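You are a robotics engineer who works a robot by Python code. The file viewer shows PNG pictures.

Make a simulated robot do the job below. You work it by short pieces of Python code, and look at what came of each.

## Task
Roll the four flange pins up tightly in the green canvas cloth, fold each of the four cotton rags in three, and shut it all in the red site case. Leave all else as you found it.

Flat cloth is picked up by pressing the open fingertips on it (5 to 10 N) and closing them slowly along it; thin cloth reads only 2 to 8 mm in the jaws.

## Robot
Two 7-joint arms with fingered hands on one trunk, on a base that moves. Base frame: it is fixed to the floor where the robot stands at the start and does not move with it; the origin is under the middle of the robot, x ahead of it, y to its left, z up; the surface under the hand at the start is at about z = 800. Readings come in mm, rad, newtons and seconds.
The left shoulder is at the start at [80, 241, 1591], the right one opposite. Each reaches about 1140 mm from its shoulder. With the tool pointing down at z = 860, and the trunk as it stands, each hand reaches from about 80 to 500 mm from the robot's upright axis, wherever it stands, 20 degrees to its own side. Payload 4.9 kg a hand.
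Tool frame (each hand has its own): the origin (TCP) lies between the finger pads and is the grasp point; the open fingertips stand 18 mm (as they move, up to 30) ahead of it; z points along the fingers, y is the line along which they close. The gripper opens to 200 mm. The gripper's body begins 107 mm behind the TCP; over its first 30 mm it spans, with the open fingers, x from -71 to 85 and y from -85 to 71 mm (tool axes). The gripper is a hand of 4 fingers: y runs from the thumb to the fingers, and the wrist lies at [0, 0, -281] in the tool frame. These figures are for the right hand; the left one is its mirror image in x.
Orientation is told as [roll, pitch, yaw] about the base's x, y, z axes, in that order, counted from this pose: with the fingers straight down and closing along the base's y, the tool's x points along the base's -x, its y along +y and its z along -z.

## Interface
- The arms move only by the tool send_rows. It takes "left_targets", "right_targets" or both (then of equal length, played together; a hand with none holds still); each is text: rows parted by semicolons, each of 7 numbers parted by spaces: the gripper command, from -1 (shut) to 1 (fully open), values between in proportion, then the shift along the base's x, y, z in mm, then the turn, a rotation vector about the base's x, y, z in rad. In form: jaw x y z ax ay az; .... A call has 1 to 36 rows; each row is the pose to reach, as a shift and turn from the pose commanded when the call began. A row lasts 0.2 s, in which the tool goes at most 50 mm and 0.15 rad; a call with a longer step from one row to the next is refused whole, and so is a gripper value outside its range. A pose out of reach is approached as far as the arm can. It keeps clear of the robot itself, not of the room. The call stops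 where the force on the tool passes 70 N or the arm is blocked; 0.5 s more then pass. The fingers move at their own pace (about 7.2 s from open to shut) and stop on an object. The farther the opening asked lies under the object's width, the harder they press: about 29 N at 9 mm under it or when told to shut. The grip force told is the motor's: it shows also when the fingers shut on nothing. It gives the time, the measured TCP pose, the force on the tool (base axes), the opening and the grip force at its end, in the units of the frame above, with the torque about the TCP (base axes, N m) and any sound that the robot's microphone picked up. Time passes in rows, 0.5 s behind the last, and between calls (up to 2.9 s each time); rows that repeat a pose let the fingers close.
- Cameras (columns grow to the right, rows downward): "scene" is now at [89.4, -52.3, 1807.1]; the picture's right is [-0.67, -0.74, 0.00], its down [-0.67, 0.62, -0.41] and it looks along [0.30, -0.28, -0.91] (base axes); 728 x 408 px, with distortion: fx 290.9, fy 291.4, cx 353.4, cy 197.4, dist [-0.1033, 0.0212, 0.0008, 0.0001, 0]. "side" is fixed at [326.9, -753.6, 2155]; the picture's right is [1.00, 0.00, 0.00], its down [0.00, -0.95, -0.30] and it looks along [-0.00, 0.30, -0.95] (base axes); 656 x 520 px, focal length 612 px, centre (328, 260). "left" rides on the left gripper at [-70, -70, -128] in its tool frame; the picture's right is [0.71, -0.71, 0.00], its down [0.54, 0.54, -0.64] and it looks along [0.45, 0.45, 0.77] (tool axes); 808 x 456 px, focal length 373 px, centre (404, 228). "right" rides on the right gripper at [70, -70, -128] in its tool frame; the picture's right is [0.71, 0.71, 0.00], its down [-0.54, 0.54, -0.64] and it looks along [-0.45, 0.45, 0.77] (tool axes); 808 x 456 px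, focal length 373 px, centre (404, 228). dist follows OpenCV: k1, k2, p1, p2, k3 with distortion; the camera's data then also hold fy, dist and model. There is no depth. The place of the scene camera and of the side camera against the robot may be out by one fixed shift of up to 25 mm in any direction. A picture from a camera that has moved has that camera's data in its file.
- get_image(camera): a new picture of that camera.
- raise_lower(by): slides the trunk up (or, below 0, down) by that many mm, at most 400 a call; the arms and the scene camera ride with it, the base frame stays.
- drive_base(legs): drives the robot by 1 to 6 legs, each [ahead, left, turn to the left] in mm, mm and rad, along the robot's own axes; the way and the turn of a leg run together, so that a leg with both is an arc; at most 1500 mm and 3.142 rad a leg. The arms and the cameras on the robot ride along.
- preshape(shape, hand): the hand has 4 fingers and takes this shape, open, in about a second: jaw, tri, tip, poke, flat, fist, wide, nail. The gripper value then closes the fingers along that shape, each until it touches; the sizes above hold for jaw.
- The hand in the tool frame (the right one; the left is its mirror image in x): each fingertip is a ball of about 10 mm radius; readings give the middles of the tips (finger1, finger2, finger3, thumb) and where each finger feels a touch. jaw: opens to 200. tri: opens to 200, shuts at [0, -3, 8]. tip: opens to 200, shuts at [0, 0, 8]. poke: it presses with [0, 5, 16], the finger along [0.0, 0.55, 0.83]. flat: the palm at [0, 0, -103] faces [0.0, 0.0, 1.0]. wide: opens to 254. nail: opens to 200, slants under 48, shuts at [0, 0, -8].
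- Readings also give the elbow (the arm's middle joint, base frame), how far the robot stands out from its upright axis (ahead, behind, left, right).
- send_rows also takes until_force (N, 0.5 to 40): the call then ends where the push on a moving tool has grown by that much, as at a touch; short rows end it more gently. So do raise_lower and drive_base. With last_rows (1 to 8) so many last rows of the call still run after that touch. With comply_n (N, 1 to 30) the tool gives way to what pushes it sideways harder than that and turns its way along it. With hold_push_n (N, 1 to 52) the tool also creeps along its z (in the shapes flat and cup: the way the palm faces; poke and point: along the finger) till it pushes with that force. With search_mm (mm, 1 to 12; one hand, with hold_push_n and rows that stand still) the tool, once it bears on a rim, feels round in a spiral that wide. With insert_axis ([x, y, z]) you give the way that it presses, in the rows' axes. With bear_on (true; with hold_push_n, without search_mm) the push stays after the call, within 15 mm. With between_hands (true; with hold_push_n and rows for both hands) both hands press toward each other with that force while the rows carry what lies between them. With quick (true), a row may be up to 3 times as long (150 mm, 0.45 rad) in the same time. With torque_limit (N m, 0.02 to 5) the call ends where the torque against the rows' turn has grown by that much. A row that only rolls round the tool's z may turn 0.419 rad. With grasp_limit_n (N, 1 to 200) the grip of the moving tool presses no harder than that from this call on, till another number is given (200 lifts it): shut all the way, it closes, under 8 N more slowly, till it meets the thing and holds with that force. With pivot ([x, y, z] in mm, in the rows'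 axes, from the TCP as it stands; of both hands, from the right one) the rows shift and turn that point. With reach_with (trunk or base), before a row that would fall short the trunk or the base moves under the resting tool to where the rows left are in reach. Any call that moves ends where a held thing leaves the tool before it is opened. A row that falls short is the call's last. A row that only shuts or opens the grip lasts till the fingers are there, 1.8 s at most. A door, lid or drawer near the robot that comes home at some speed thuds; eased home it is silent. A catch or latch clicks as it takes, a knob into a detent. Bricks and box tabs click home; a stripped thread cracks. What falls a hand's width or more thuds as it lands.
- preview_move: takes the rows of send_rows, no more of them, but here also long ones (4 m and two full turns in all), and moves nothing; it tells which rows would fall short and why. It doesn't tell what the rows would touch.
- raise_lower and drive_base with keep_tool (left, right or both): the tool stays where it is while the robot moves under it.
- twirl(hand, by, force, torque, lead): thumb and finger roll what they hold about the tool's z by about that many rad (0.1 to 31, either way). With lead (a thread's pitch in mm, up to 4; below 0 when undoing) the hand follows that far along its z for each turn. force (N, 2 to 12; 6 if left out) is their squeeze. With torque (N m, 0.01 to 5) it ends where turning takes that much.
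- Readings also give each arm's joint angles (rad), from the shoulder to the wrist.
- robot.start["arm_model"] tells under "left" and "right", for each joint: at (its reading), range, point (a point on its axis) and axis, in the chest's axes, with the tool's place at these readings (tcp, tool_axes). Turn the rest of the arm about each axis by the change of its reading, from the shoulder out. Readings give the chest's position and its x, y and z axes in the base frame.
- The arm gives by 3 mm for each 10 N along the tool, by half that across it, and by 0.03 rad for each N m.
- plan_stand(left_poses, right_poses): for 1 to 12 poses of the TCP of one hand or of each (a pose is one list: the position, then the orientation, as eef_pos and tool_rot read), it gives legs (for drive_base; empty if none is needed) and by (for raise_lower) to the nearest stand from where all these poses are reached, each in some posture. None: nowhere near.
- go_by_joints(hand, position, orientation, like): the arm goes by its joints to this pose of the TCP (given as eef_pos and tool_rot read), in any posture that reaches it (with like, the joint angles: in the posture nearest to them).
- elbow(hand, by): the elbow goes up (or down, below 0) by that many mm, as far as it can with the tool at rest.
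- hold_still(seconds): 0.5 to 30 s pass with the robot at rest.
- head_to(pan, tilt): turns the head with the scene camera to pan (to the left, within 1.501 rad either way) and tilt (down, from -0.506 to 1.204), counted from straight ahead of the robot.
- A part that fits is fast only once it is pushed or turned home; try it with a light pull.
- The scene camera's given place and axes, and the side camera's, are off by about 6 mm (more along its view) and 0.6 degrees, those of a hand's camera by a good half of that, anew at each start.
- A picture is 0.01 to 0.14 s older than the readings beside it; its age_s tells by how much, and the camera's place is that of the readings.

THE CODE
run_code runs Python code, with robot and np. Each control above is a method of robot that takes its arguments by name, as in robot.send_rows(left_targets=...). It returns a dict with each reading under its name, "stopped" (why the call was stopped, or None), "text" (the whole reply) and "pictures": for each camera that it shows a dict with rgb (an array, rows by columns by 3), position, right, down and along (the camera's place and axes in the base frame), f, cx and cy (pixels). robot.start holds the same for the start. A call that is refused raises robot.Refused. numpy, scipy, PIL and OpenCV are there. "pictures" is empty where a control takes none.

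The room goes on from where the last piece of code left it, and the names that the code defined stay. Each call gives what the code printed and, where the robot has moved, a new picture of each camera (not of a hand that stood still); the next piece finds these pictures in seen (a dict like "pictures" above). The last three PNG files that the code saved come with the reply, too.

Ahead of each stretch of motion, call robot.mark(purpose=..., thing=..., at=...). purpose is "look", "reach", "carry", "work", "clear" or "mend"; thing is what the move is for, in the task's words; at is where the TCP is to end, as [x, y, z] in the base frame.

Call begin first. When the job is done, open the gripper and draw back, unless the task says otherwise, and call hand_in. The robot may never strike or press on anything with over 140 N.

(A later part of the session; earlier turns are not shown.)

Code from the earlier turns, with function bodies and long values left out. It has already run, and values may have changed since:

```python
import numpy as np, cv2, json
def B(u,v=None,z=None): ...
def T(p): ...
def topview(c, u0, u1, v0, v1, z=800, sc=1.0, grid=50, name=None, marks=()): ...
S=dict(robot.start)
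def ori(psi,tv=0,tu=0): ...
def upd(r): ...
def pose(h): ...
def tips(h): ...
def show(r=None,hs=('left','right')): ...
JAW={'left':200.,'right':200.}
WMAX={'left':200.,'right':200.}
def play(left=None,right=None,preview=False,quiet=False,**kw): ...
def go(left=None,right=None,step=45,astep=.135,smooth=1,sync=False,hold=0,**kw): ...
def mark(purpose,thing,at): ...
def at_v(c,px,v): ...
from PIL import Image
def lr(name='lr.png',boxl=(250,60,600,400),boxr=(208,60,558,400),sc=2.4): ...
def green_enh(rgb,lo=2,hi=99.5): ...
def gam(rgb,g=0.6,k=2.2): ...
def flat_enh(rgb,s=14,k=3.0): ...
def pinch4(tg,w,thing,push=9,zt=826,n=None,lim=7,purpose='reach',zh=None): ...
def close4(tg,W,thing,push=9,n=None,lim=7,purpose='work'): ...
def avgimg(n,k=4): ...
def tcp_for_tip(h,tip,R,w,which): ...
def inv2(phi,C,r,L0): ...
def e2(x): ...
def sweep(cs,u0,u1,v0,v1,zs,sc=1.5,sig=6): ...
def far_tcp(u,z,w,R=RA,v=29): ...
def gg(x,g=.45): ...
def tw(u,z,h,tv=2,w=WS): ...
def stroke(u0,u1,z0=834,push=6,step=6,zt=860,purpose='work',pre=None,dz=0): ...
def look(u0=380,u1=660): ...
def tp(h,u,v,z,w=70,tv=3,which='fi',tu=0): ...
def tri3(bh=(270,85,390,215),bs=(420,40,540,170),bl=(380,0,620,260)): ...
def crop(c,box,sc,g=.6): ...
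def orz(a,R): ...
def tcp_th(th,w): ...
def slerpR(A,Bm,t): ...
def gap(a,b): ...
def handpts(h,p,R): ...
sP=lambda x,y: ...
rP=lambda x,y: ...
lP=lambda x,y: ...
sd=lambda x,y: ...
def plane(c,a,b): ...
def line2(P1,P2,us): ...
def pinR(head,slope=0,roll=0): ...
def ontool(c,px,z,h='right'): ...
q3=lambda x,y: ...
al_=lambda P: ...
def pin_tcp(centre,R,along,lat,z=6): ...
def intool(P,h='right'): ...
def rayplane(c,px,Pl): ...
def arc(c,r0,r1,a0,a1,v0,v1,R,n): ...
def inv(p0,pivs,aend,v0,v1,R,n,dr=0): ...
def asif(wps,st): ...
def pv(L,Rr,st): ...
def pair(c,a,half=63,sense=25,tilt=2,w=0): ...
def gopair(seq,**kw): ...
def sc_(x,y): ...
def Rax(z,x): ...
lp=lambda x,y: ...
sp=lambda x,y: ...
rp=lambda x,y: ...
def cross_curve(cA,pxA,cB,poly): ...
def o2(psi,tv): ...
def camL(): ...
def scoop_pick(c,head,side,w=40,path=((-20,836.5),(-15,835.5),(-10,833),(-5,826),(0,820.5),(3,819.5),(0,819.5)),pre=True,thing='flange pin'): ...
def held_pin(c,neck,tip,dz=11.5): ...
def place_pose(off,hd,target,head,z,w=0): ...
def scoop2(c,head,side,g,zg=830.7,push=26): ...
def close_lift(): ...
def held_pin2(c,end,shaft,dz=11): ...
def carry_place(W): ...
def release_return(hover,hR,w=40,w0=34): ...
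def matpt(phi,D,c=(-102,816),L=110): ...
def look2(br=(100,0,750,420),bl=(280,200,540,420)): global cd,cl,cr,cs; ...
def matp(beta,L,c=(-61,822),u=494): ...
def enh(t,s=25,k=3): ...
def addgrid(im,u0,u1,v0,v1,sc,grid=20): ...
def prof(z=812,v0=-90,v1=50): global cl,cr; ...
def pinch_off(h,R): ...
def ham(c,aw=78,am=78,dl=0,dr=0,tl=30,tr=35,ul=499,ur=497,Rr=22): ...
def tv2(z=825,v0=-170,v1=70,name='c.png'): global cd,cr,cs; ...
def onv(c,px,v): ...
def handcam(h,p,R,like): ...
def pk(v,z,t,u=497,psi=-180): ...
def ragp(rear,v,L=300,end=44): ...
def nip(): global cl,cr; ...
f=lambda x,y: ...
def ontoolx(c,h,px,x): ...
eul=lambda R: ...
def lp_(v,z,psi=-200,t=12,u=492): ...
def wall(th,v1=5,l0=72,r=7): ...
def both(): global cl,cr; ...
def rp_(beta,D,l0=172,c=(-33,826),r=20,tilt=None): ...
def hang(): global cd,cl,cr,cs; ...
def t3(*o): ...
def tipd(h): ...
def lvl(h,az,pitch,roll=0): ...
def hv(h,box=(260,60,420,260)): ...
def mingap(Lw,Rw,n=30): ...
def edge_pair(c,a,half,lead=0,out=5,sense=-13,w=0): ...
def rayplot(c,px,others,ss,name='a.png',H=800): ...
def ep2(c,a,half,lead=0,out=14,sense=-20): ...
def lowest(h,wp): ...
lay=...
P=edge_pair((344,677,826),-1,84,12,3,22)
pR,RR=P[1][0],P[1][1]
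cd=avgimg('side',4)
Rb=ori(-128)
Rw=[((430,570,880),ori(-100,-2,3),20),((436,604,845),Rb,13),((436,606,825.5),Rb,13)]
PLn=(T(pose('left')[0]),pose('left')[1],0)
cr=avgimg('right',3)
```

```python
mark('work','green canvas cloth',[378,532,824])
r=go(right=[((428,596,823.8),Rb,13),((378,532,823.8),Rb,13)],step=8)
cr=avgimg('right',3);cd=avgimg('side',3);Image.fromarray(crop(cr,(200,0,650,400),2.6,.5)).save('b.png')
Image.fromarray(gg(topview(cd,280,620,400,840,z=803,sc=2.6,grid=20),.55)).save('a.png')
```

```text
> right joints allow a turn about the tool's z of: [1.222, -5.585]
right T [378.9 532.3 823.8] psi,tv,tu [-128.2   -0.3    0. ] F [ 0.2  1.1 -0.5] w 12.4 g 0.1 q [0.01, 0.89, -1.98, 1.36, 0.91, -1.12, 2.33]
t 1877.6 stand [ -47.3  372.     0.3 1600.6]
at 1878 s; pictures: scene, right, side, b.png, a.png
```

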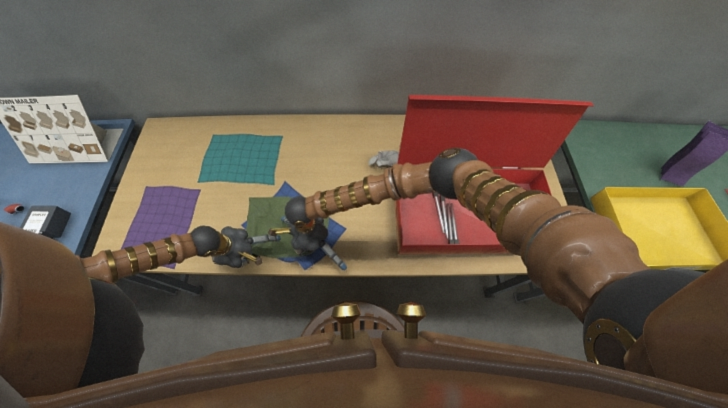

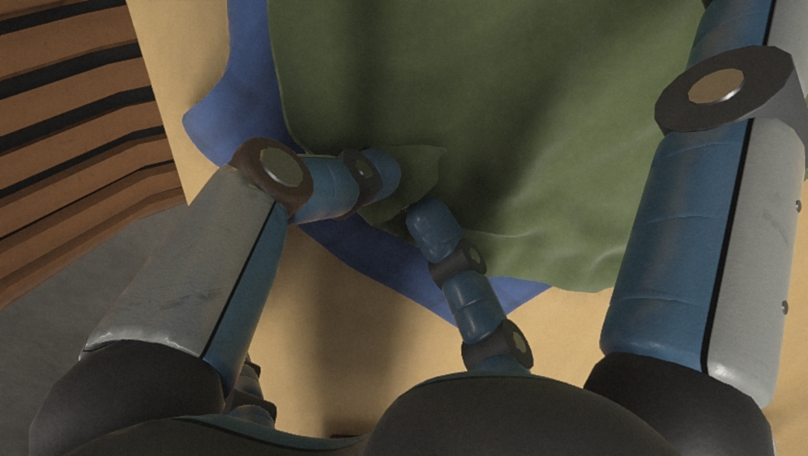

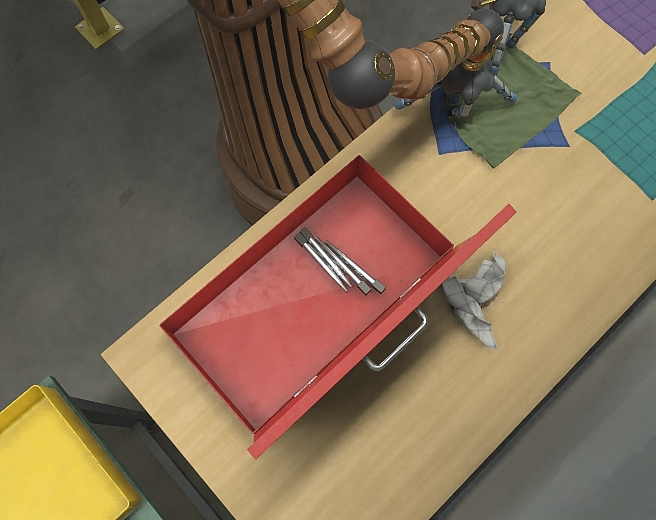

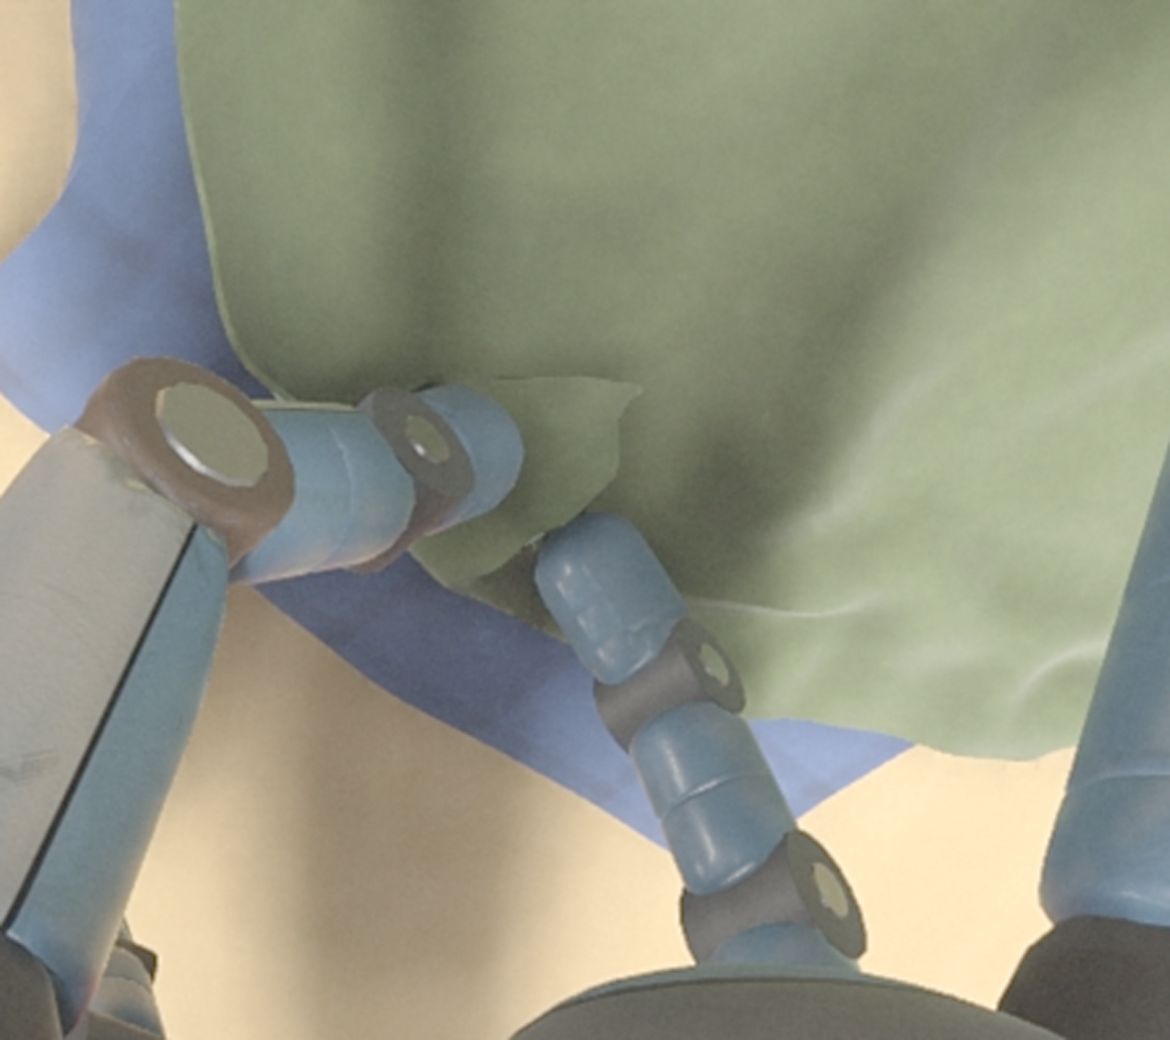

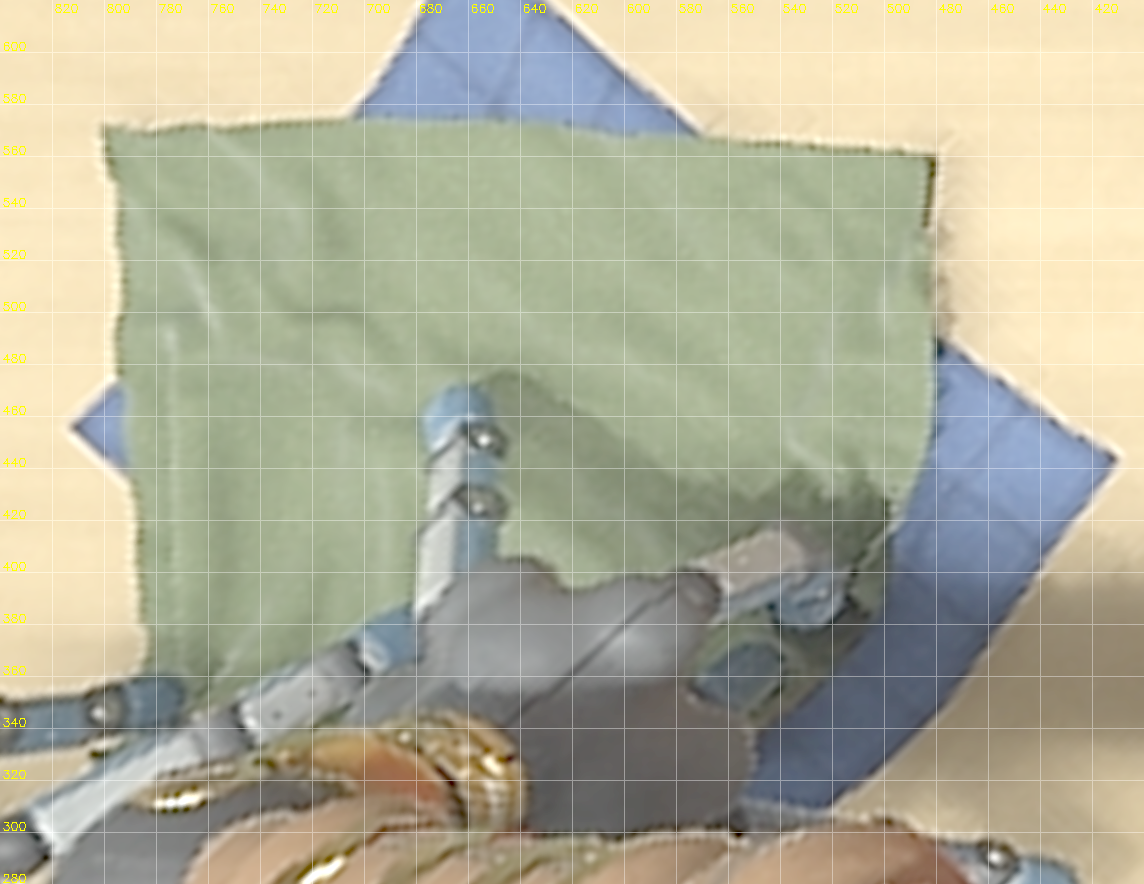

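```python
mark('work','green canvas cloth',[312,452,823])
r=go(right=[((350,500,823.2),Rb,13),((312,452,822.5),Rb,13),((308,440,850),Rb,13)],step=8)
cr=avgimg('right',3);cd=avgimg('side',3);Image.fromarray(crop(cr,(200,0,650,400),2.6,.5)).save('b.png')
Image.fromarray(gg(topview(cd,280,620,400,840,z=803,sc=2.6,grid=20),.55)).save('a.png')
```

```text
> right joints allow a turn about the tool's z of: [1.222, -5.934]
right T [308.  439.7 850.6] psi,tv,tu [-127.9    0.     0.2] F [-1.1  0.5 -1.2] w 12.4 g 0.1 q [0.28, 0.93, -2.2, 1.73, 0.77, -1.19, 2.5]
t 1881.7 stand [ -47.3  372.     0.3 1600.4]
at 1882 s; pictures: scene, right, side, b.png, a.png
```

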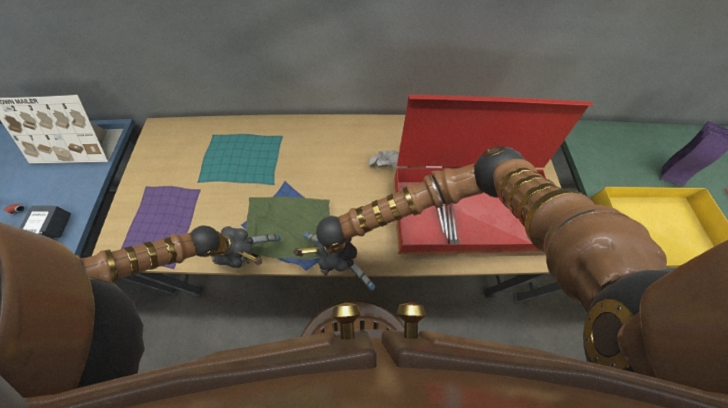

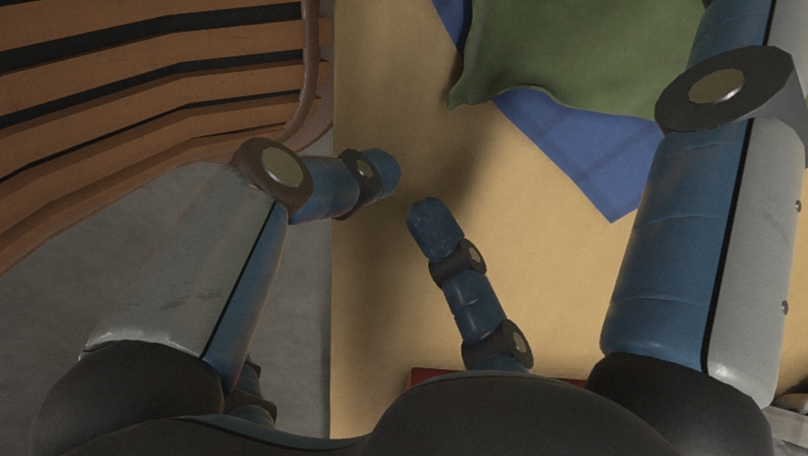

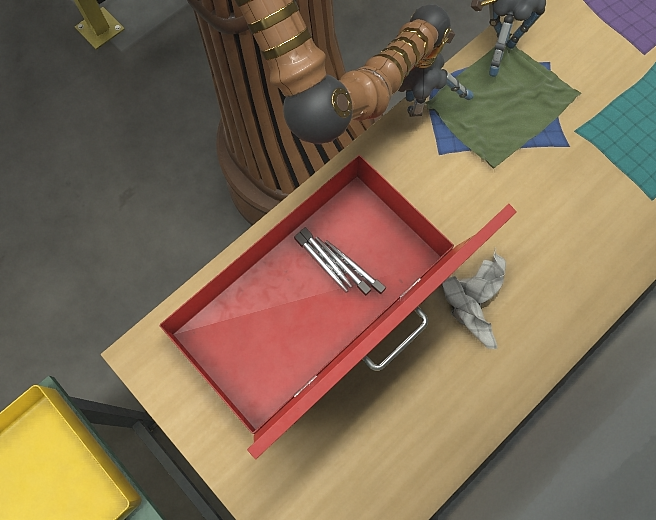

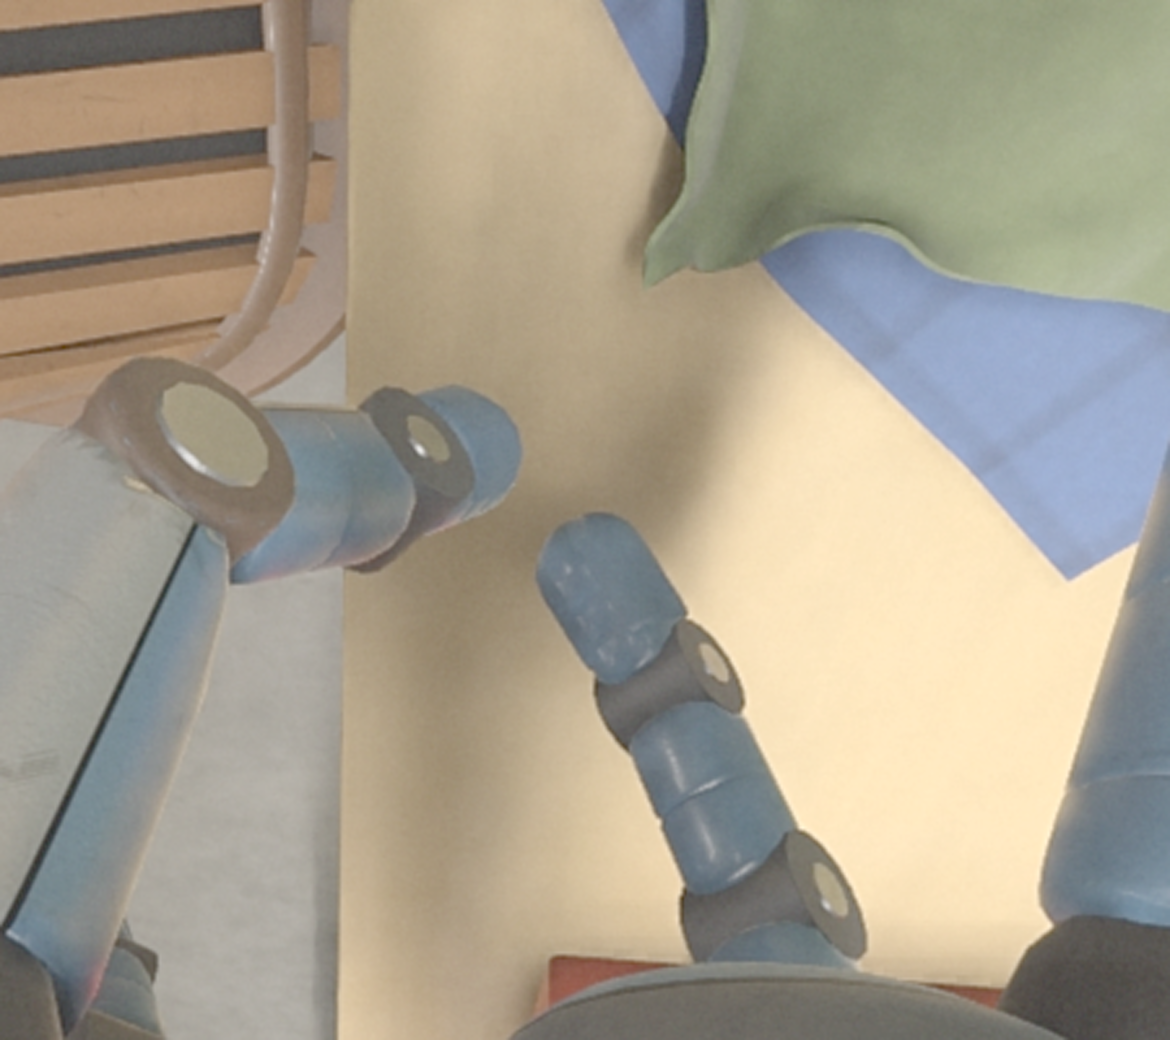

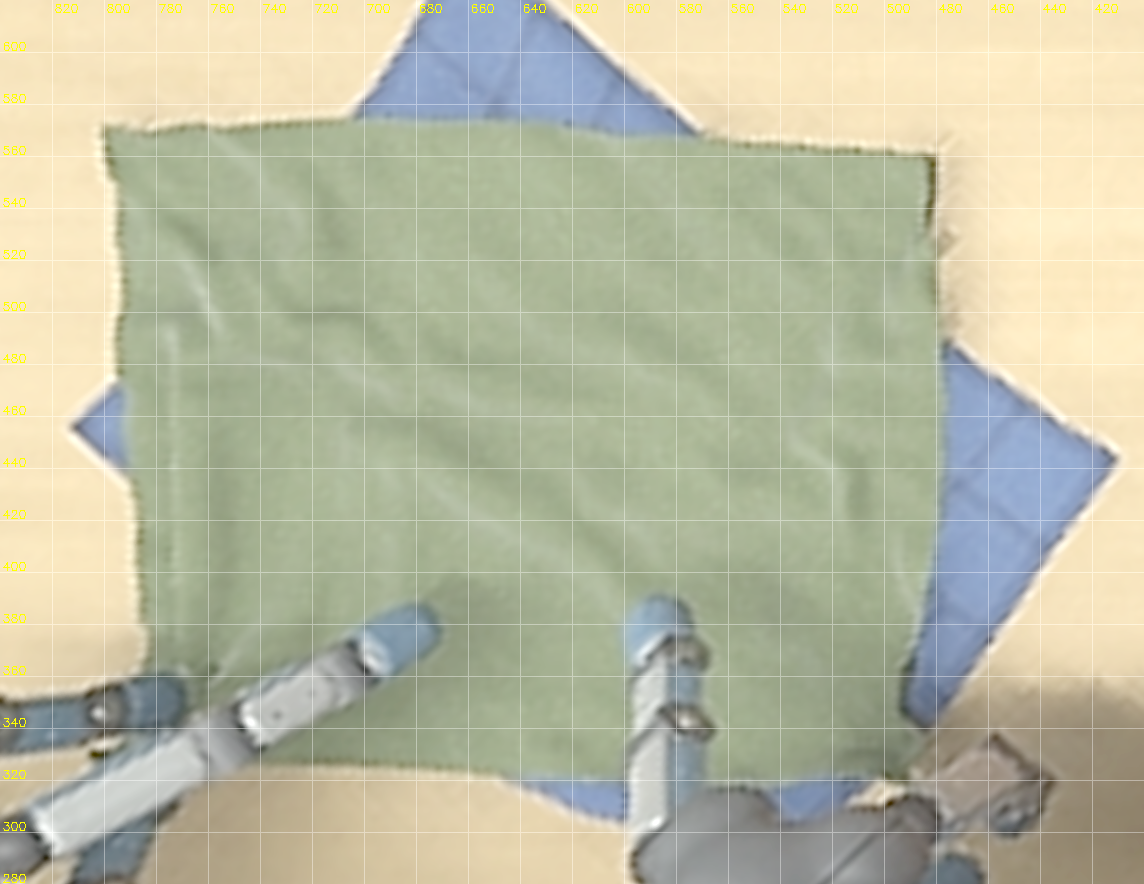

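```python
pL,RLc=T(pose('left')[0]),pose('left')[1]
mark('clear','green canvas cloth',[330,830,900])
Lw=[(pL+[-2,2,-6],RLc,13),(pL+[-10,8,-10],RLc,22),(pL+[-42,32,-10],RLc,22),(pL+[-48,45,25],RLc,22),((340,860,950),ori(-110,0,-8),22)]
print(lowest('left',Lw[1]))
Rw=[((310,425,875),ori(-122),13),((330,400,930),ori(-108),13),((370,340,985),ori(-85),13),((420,270,1010),ori(-65),13),((470,170,1010),ori(-45),13)]
r=go(left=Lw,right=Rw,sync=True,step=20,astep=.12)
upd(robot.preshape(shape='jaw',hand='right'));JAW['right']=200
print(tips('right'))
cd=avgimg('side',3);cr=avgimg('right',3)
Image.fromarray(gg(topview(cd,280,620,400,840,z=803,sc=2.6,grid=20),.55)).save('a.png')
```

```text
[835, 817, 805, 813]
  > left joints allow a turn about the tool's z of: [3.316, -2.967]
  > right joints allow a turn about the tool's z of: [4.538, -3.84]
left T [340.1 859.7 949.7] psi,tv,tu [-109.9   -0.    -7.9] F [-0.5 -0.2 -1.2] w 22.7 g 0.1 q [1.42, 1.53, -2.51, 1.93, 1.23, -0.65, 0.28]
right T [ 470.   170.2 1009.6] psi,tv,tu [-44.9  -0.2   0. ] F [ 0.2  0.9 -0.7] w 12.4 g 0.0 q [0.76, 1.51, -2.3, 2.01, 1.13, -0.95, 0.64]
t 1887.1 stand [ -47.3  372.     0.3 1600.7]
[[ 388.4  251.1 1002.8]
 [ 542.6  243.7  998.8]
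 [ 548.5   92.  1001.9]
 [ 395.    94.4  999.9]]
at 1888 s; pictures: scene, right, left, side, a.png
```

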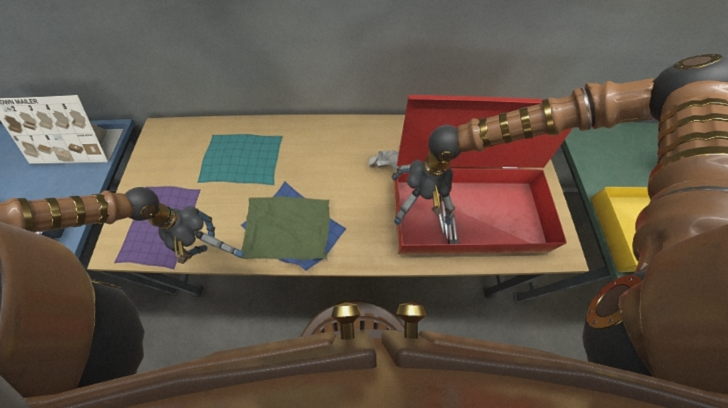

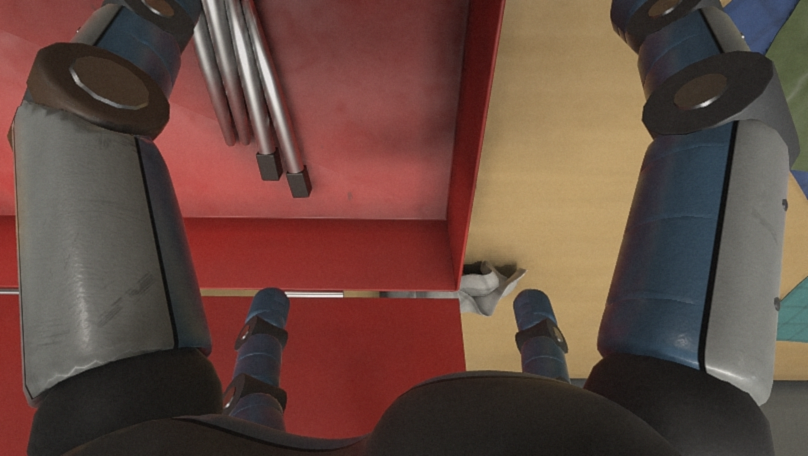

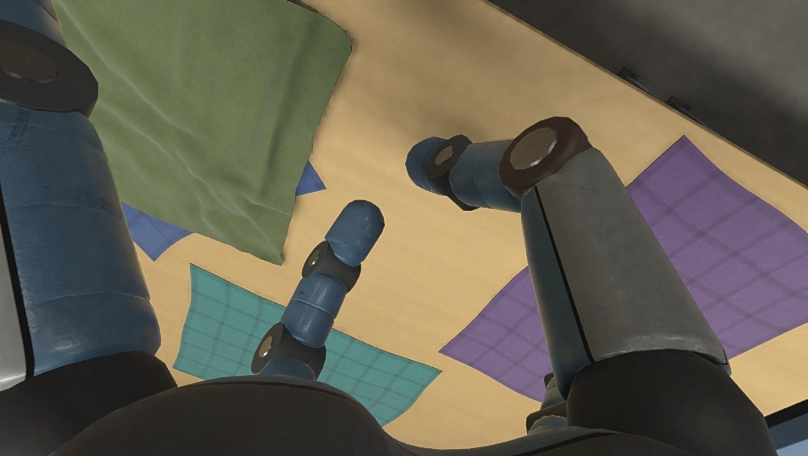

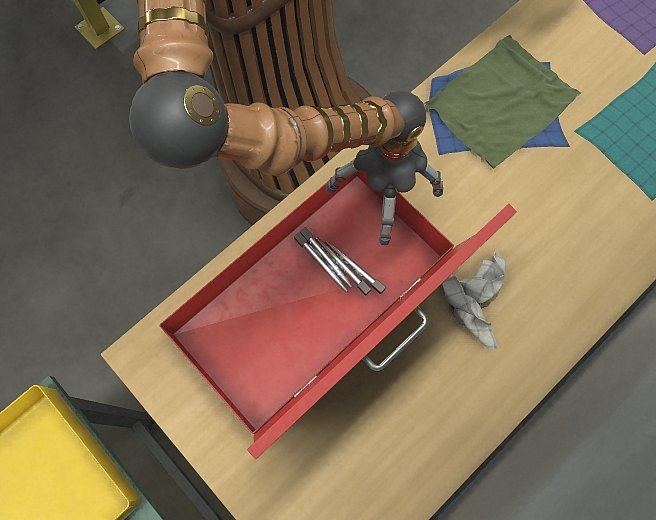

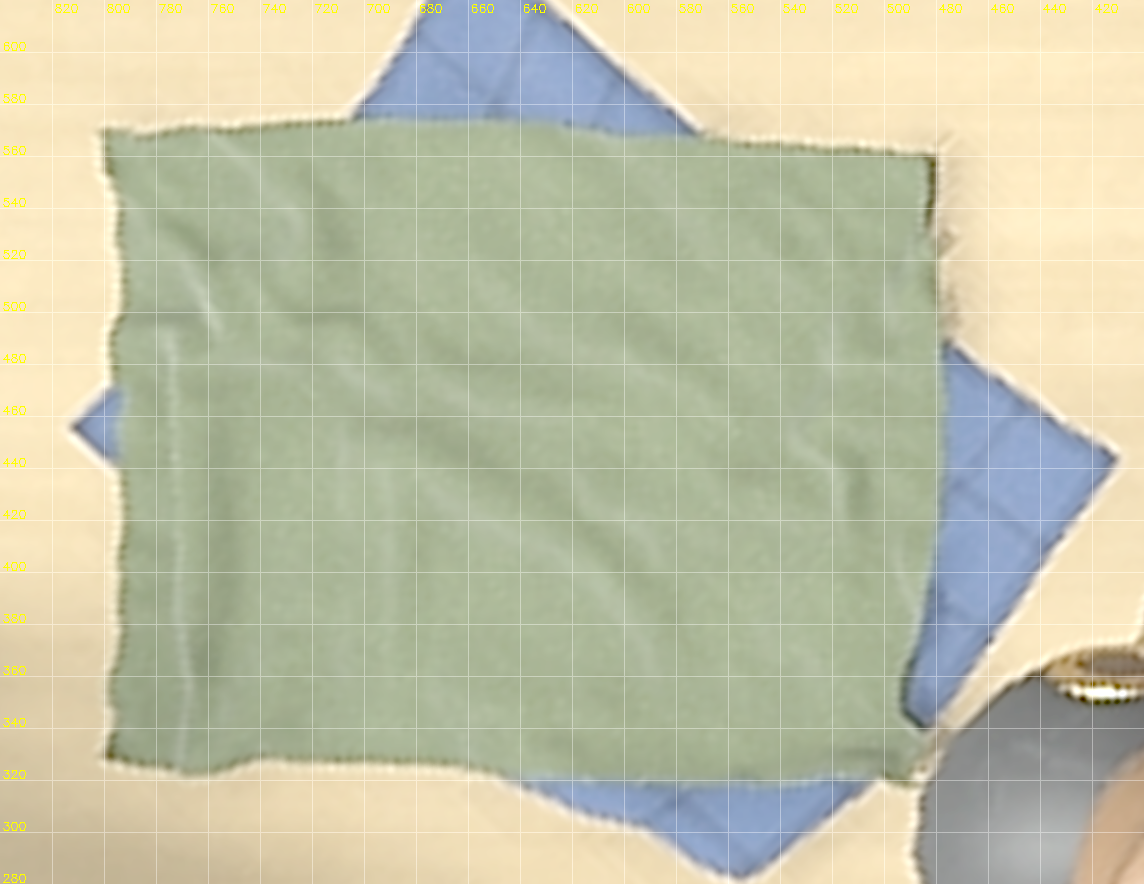

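```python
RJ=ori(-45)
mark('reach','flange pin',[495,55,900])
r=go(right=[((485,100,975),RJ,110),((495,55,900),RJ,40)],step=6,astep=.1)
print(tips('right'))
cr=avgimg('right',4);cd=avgimg('side',4)
Image.fromarray(np.hstack([gg(topview(c,350,630,-40,110,z=811,sc=3.6,grid=10),.55) for c in (cr,cd)])).save('a.png')
```

```text
> right joints allow a turn about the tool's z of: [3.84, -3.316]
right T [494.9  55.2 899.9] psi,tv,tu [-45.   0.  -0.] F [ 0.2 -1.1 -1. ] w 39.5 g 0.0 q [1.02, 1.24, -2.28, 1.72, 1.05, -0.97, 0.21]
t 1894.7 stand [ -47.3  372.     0.3 1600.8]
[[473.   76.6 891.8]
 [516.4  76.2 892. ]
 [516.5  33.9 891.4]
 [473.7  33.5 892.4]]
at 1895 s; pictures: scene, right, side, a.png
```

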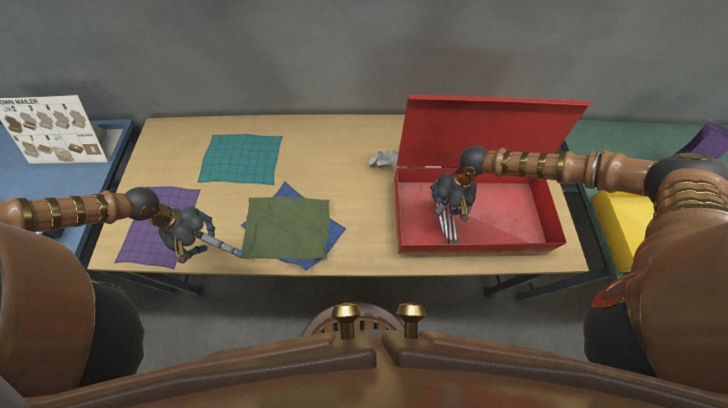

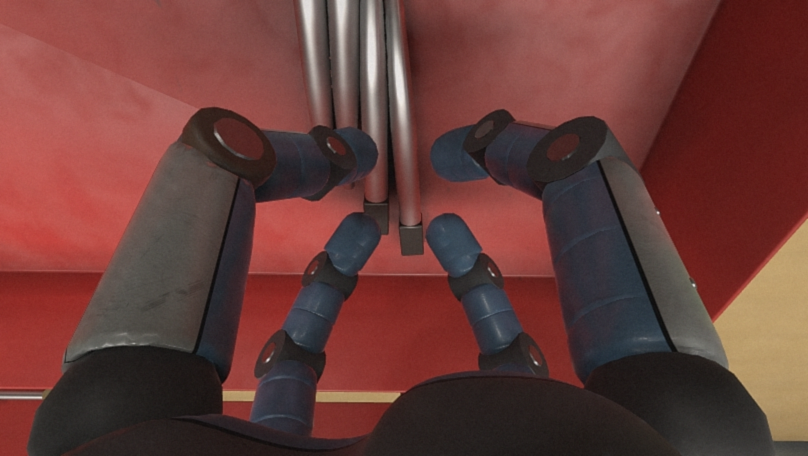

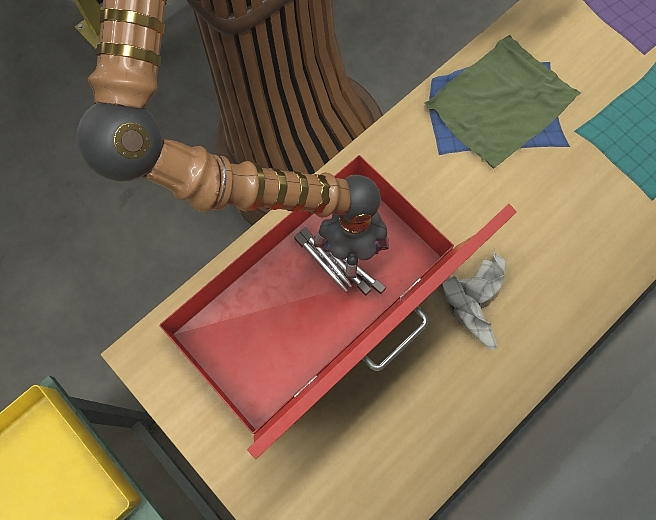

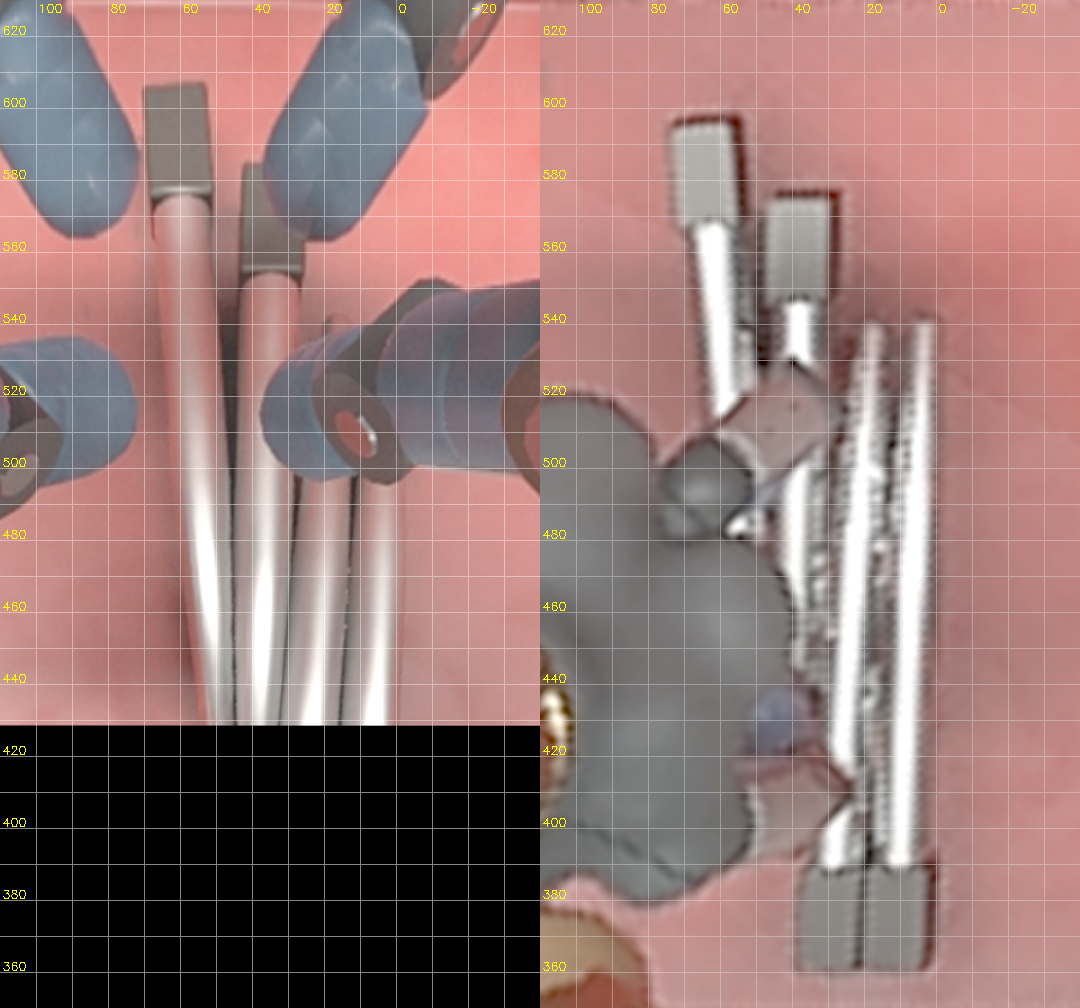

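```python
def scoopR(c,head,side,g,zg=835.5,push=26,z0=824):
    R=ori(-45+head);n=np.array([np.sin(np.radians(head)),-np.cos(np.radians(head))])*side;d0=g-21.2
    path=[(d0,zg+3),(d0,zg),(d0-push*.25,zg-.3),(d0-push*.5,zg-.5),(d0-push*.75,zg-.5),(d0-push,zg-.5),(d0-push,zg-.5),(-push-6,z0+6.5),(-push-1,z0+1.5),(-push,z0),(-push,z0)]
    P=[(np.r_[np.array(c)+n*d,z],R,40) for d,z in path]
    mark('reach','flange pin',P[-1][0])
    go(right=[(P[0][0]+[0,0,16],R,40),P[0]],step=16,quiet=True)
    play(right=P[1:]);print(tips('right'))
    c=avgimg('right',2);Image.fromarray(crop(c,(200,0,600,340),3,.6)).save('a.png');return c
cr=scoopR((516,56.2),3.7,1,10)
```

```text
> right_touch: [-, -, [-21.8, 6.6, 16.5], [3.1, -27.7, 18.3]]
  > right joints allow a turn about the tool's z of: [3.84, -3.316]
right T [516.3  83.2 837.7] psi,tv,tu [-41.3  -0.3  -0.9] F [-0.6  3.9 34.8] w 39.3 g 0.1 q [0.9, 1.13, -2.28, 1.51, 1.04, -0.92, 0.13]
t 1899.0 stand [ -47.3  372.     0.3 1601.7]
[[493.2 103.1 829.2]
 [536.4 105.5 829.5]
 [535.6  67.2 831.7]
 [498.3  62.6 830.8]]
at 1899 s; pictures: scene, right, side, a.png
```

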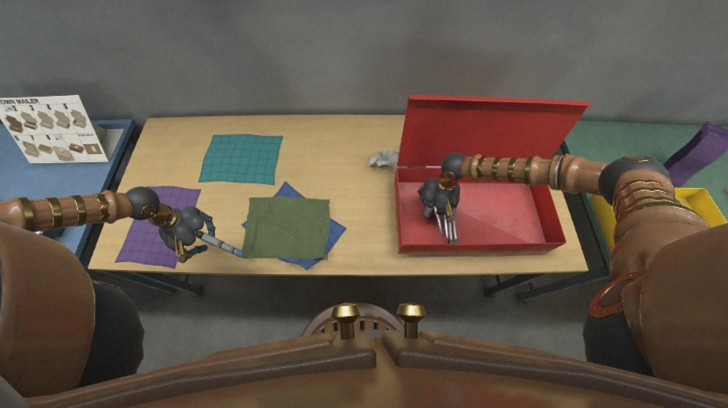

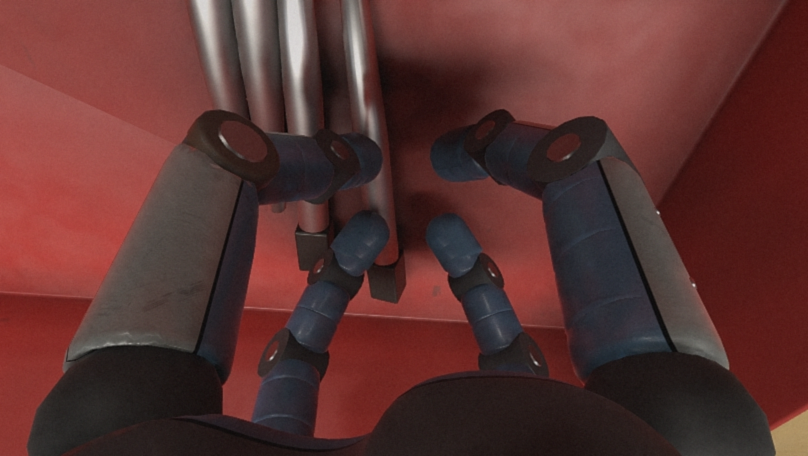

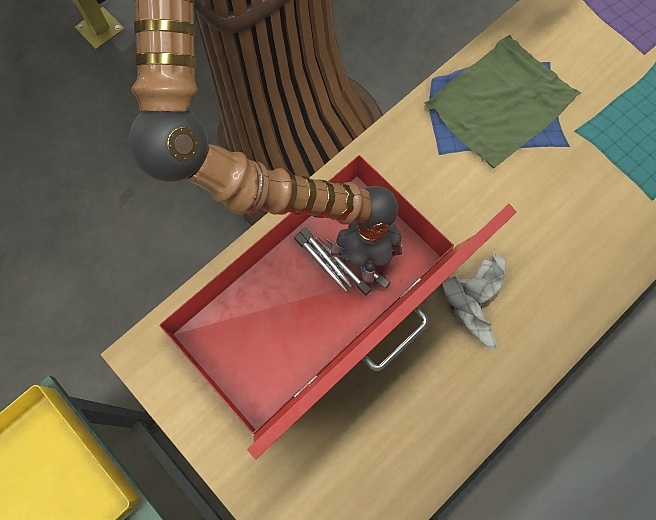

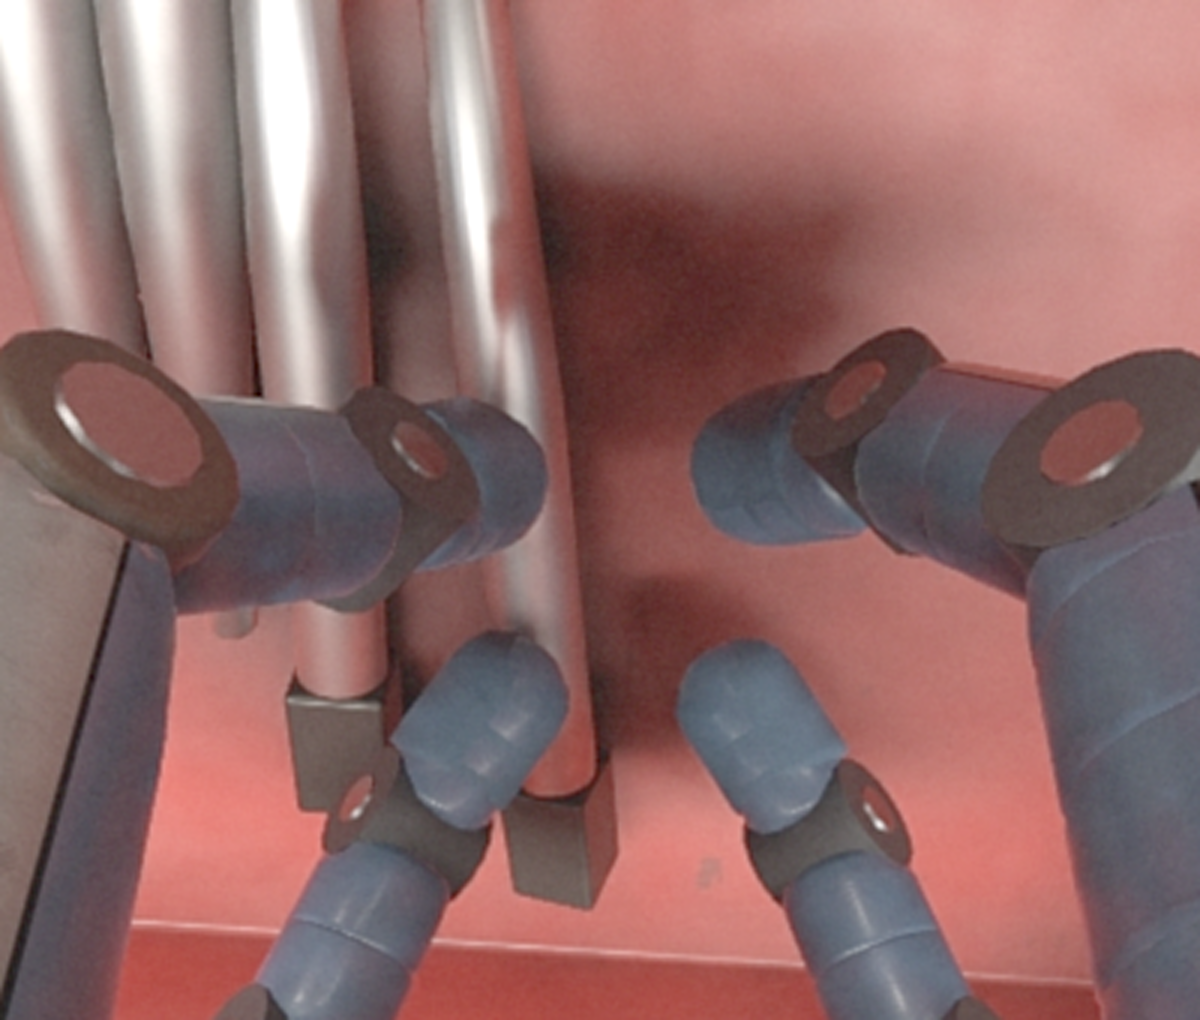

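```python
mark('mend','flange pin',[515,78,846])
j=2*40/WMAX['right']-1
d=B(np.array([0,-5,22.]))-B(np.zeros(3))
r=robot.send_rows(right_targets='%.3f 0 0 12 0 0 0; %.3f 0 0 20 0 0 0; %.3f %.1f %.1f %.1f 0 0 0'%(j,j,j,*d));show(r,['right'])
cr=avgimg('right',4)
Image.fromarray(gg(topview(cr,430,630,-10,120,z=813,sc=5,grid=10),.55)).save('a.png')
```

```text
> right joints allow a turn about the tool's z of: [3.84, -3.316]
right T [513.4  77.6 846.2] psi,tv,tu [-41.4  -0.3  -0.1] F [-0.7  0.9 -1. ] w 40.7 g 0.0 q [0.93, 1.14, -2.28, 1.55, 1.03, -0.92, 0.13]
t 1900.1 stand [ -47.3  371.9    0.3 1601.4]
at 1900 s; pictures: scene, right, side, a.png
```

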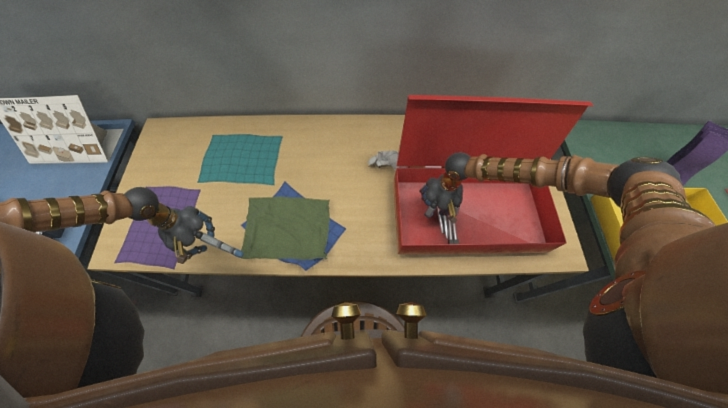

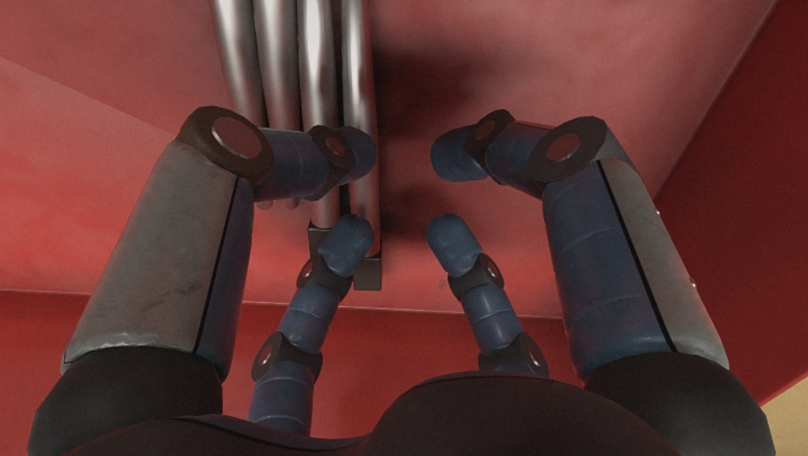

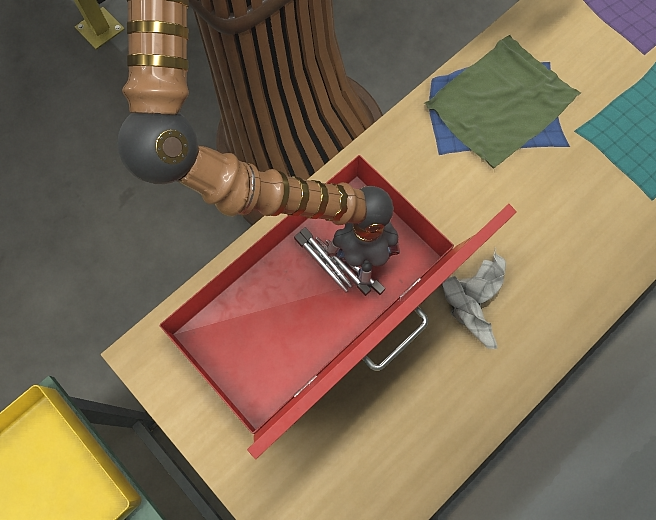

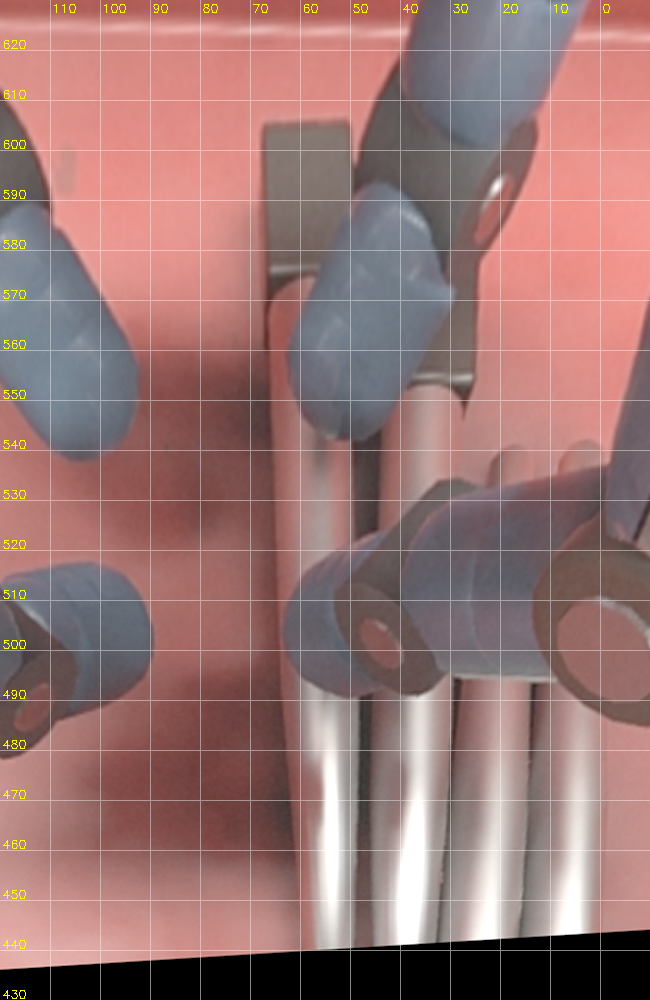

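```python
def dragR(c,head,side,g,push=26,F=5,zg=838,direct=False):
    R=ori(-45+head);n=np.array([np.sin(np.radians(head)),-np.cos(np.radians(head))])*side;d0=g-21.2
    p0=np.r_[np.array(c)+n*d0,zg];mark('reach','flange pin',p0)
    go(right=([] if direct else [(p0+[0,0,14],R,40)])+[(p0+[0,0,4],R,40),(p0,R,40)],step=14,quiet=True,smooth=0 if direct else 1)
    play(right=[(p0-[0,0,1],R,40)]*4,hold_push_n=F,quiet=True)
    p=T(pose('right')[0]);print('seat',p,T(S['right_force']));mark('work','flange pin',p-np.r_[n*push,0])
    play(right=[(p-np.r_[n*push*k/7,0],R,40) for k in range(1,8)],hold_push_n=F,quiet=True)
    p=T(pose('right')[0]);print('end',p,T(S['right_force']))
    play(right=[(p+np.r_[n*3,3],R,40),(p+np.r_[n*7,3],R,40)],quiet=True);print(T(pose('right')[0]),T(S['right_force']))
    c=avgimg('right',3);p=T(pose('right')[0])
    Image.fromarray(gg(topview(c,p[0]-70,p[0]+110,p[1]-75,p[1]+55,z=813,sc=5,grid=10,marks=[p[:2]]),.55)).save('a.png');return c
cr=dragR((516,57.3),2.2,1,10,direct=True)
```

```text
seat [517.1  67.9 837.6] [-0.  -1.2  6.1]
end [514.2  95.  839.3] [-1.6  0.7  5.8]
[515.1  87.4 840.6] [0.2 0.5 0.1]
at 1905 s; pictures: scene, right, side, a.png
```

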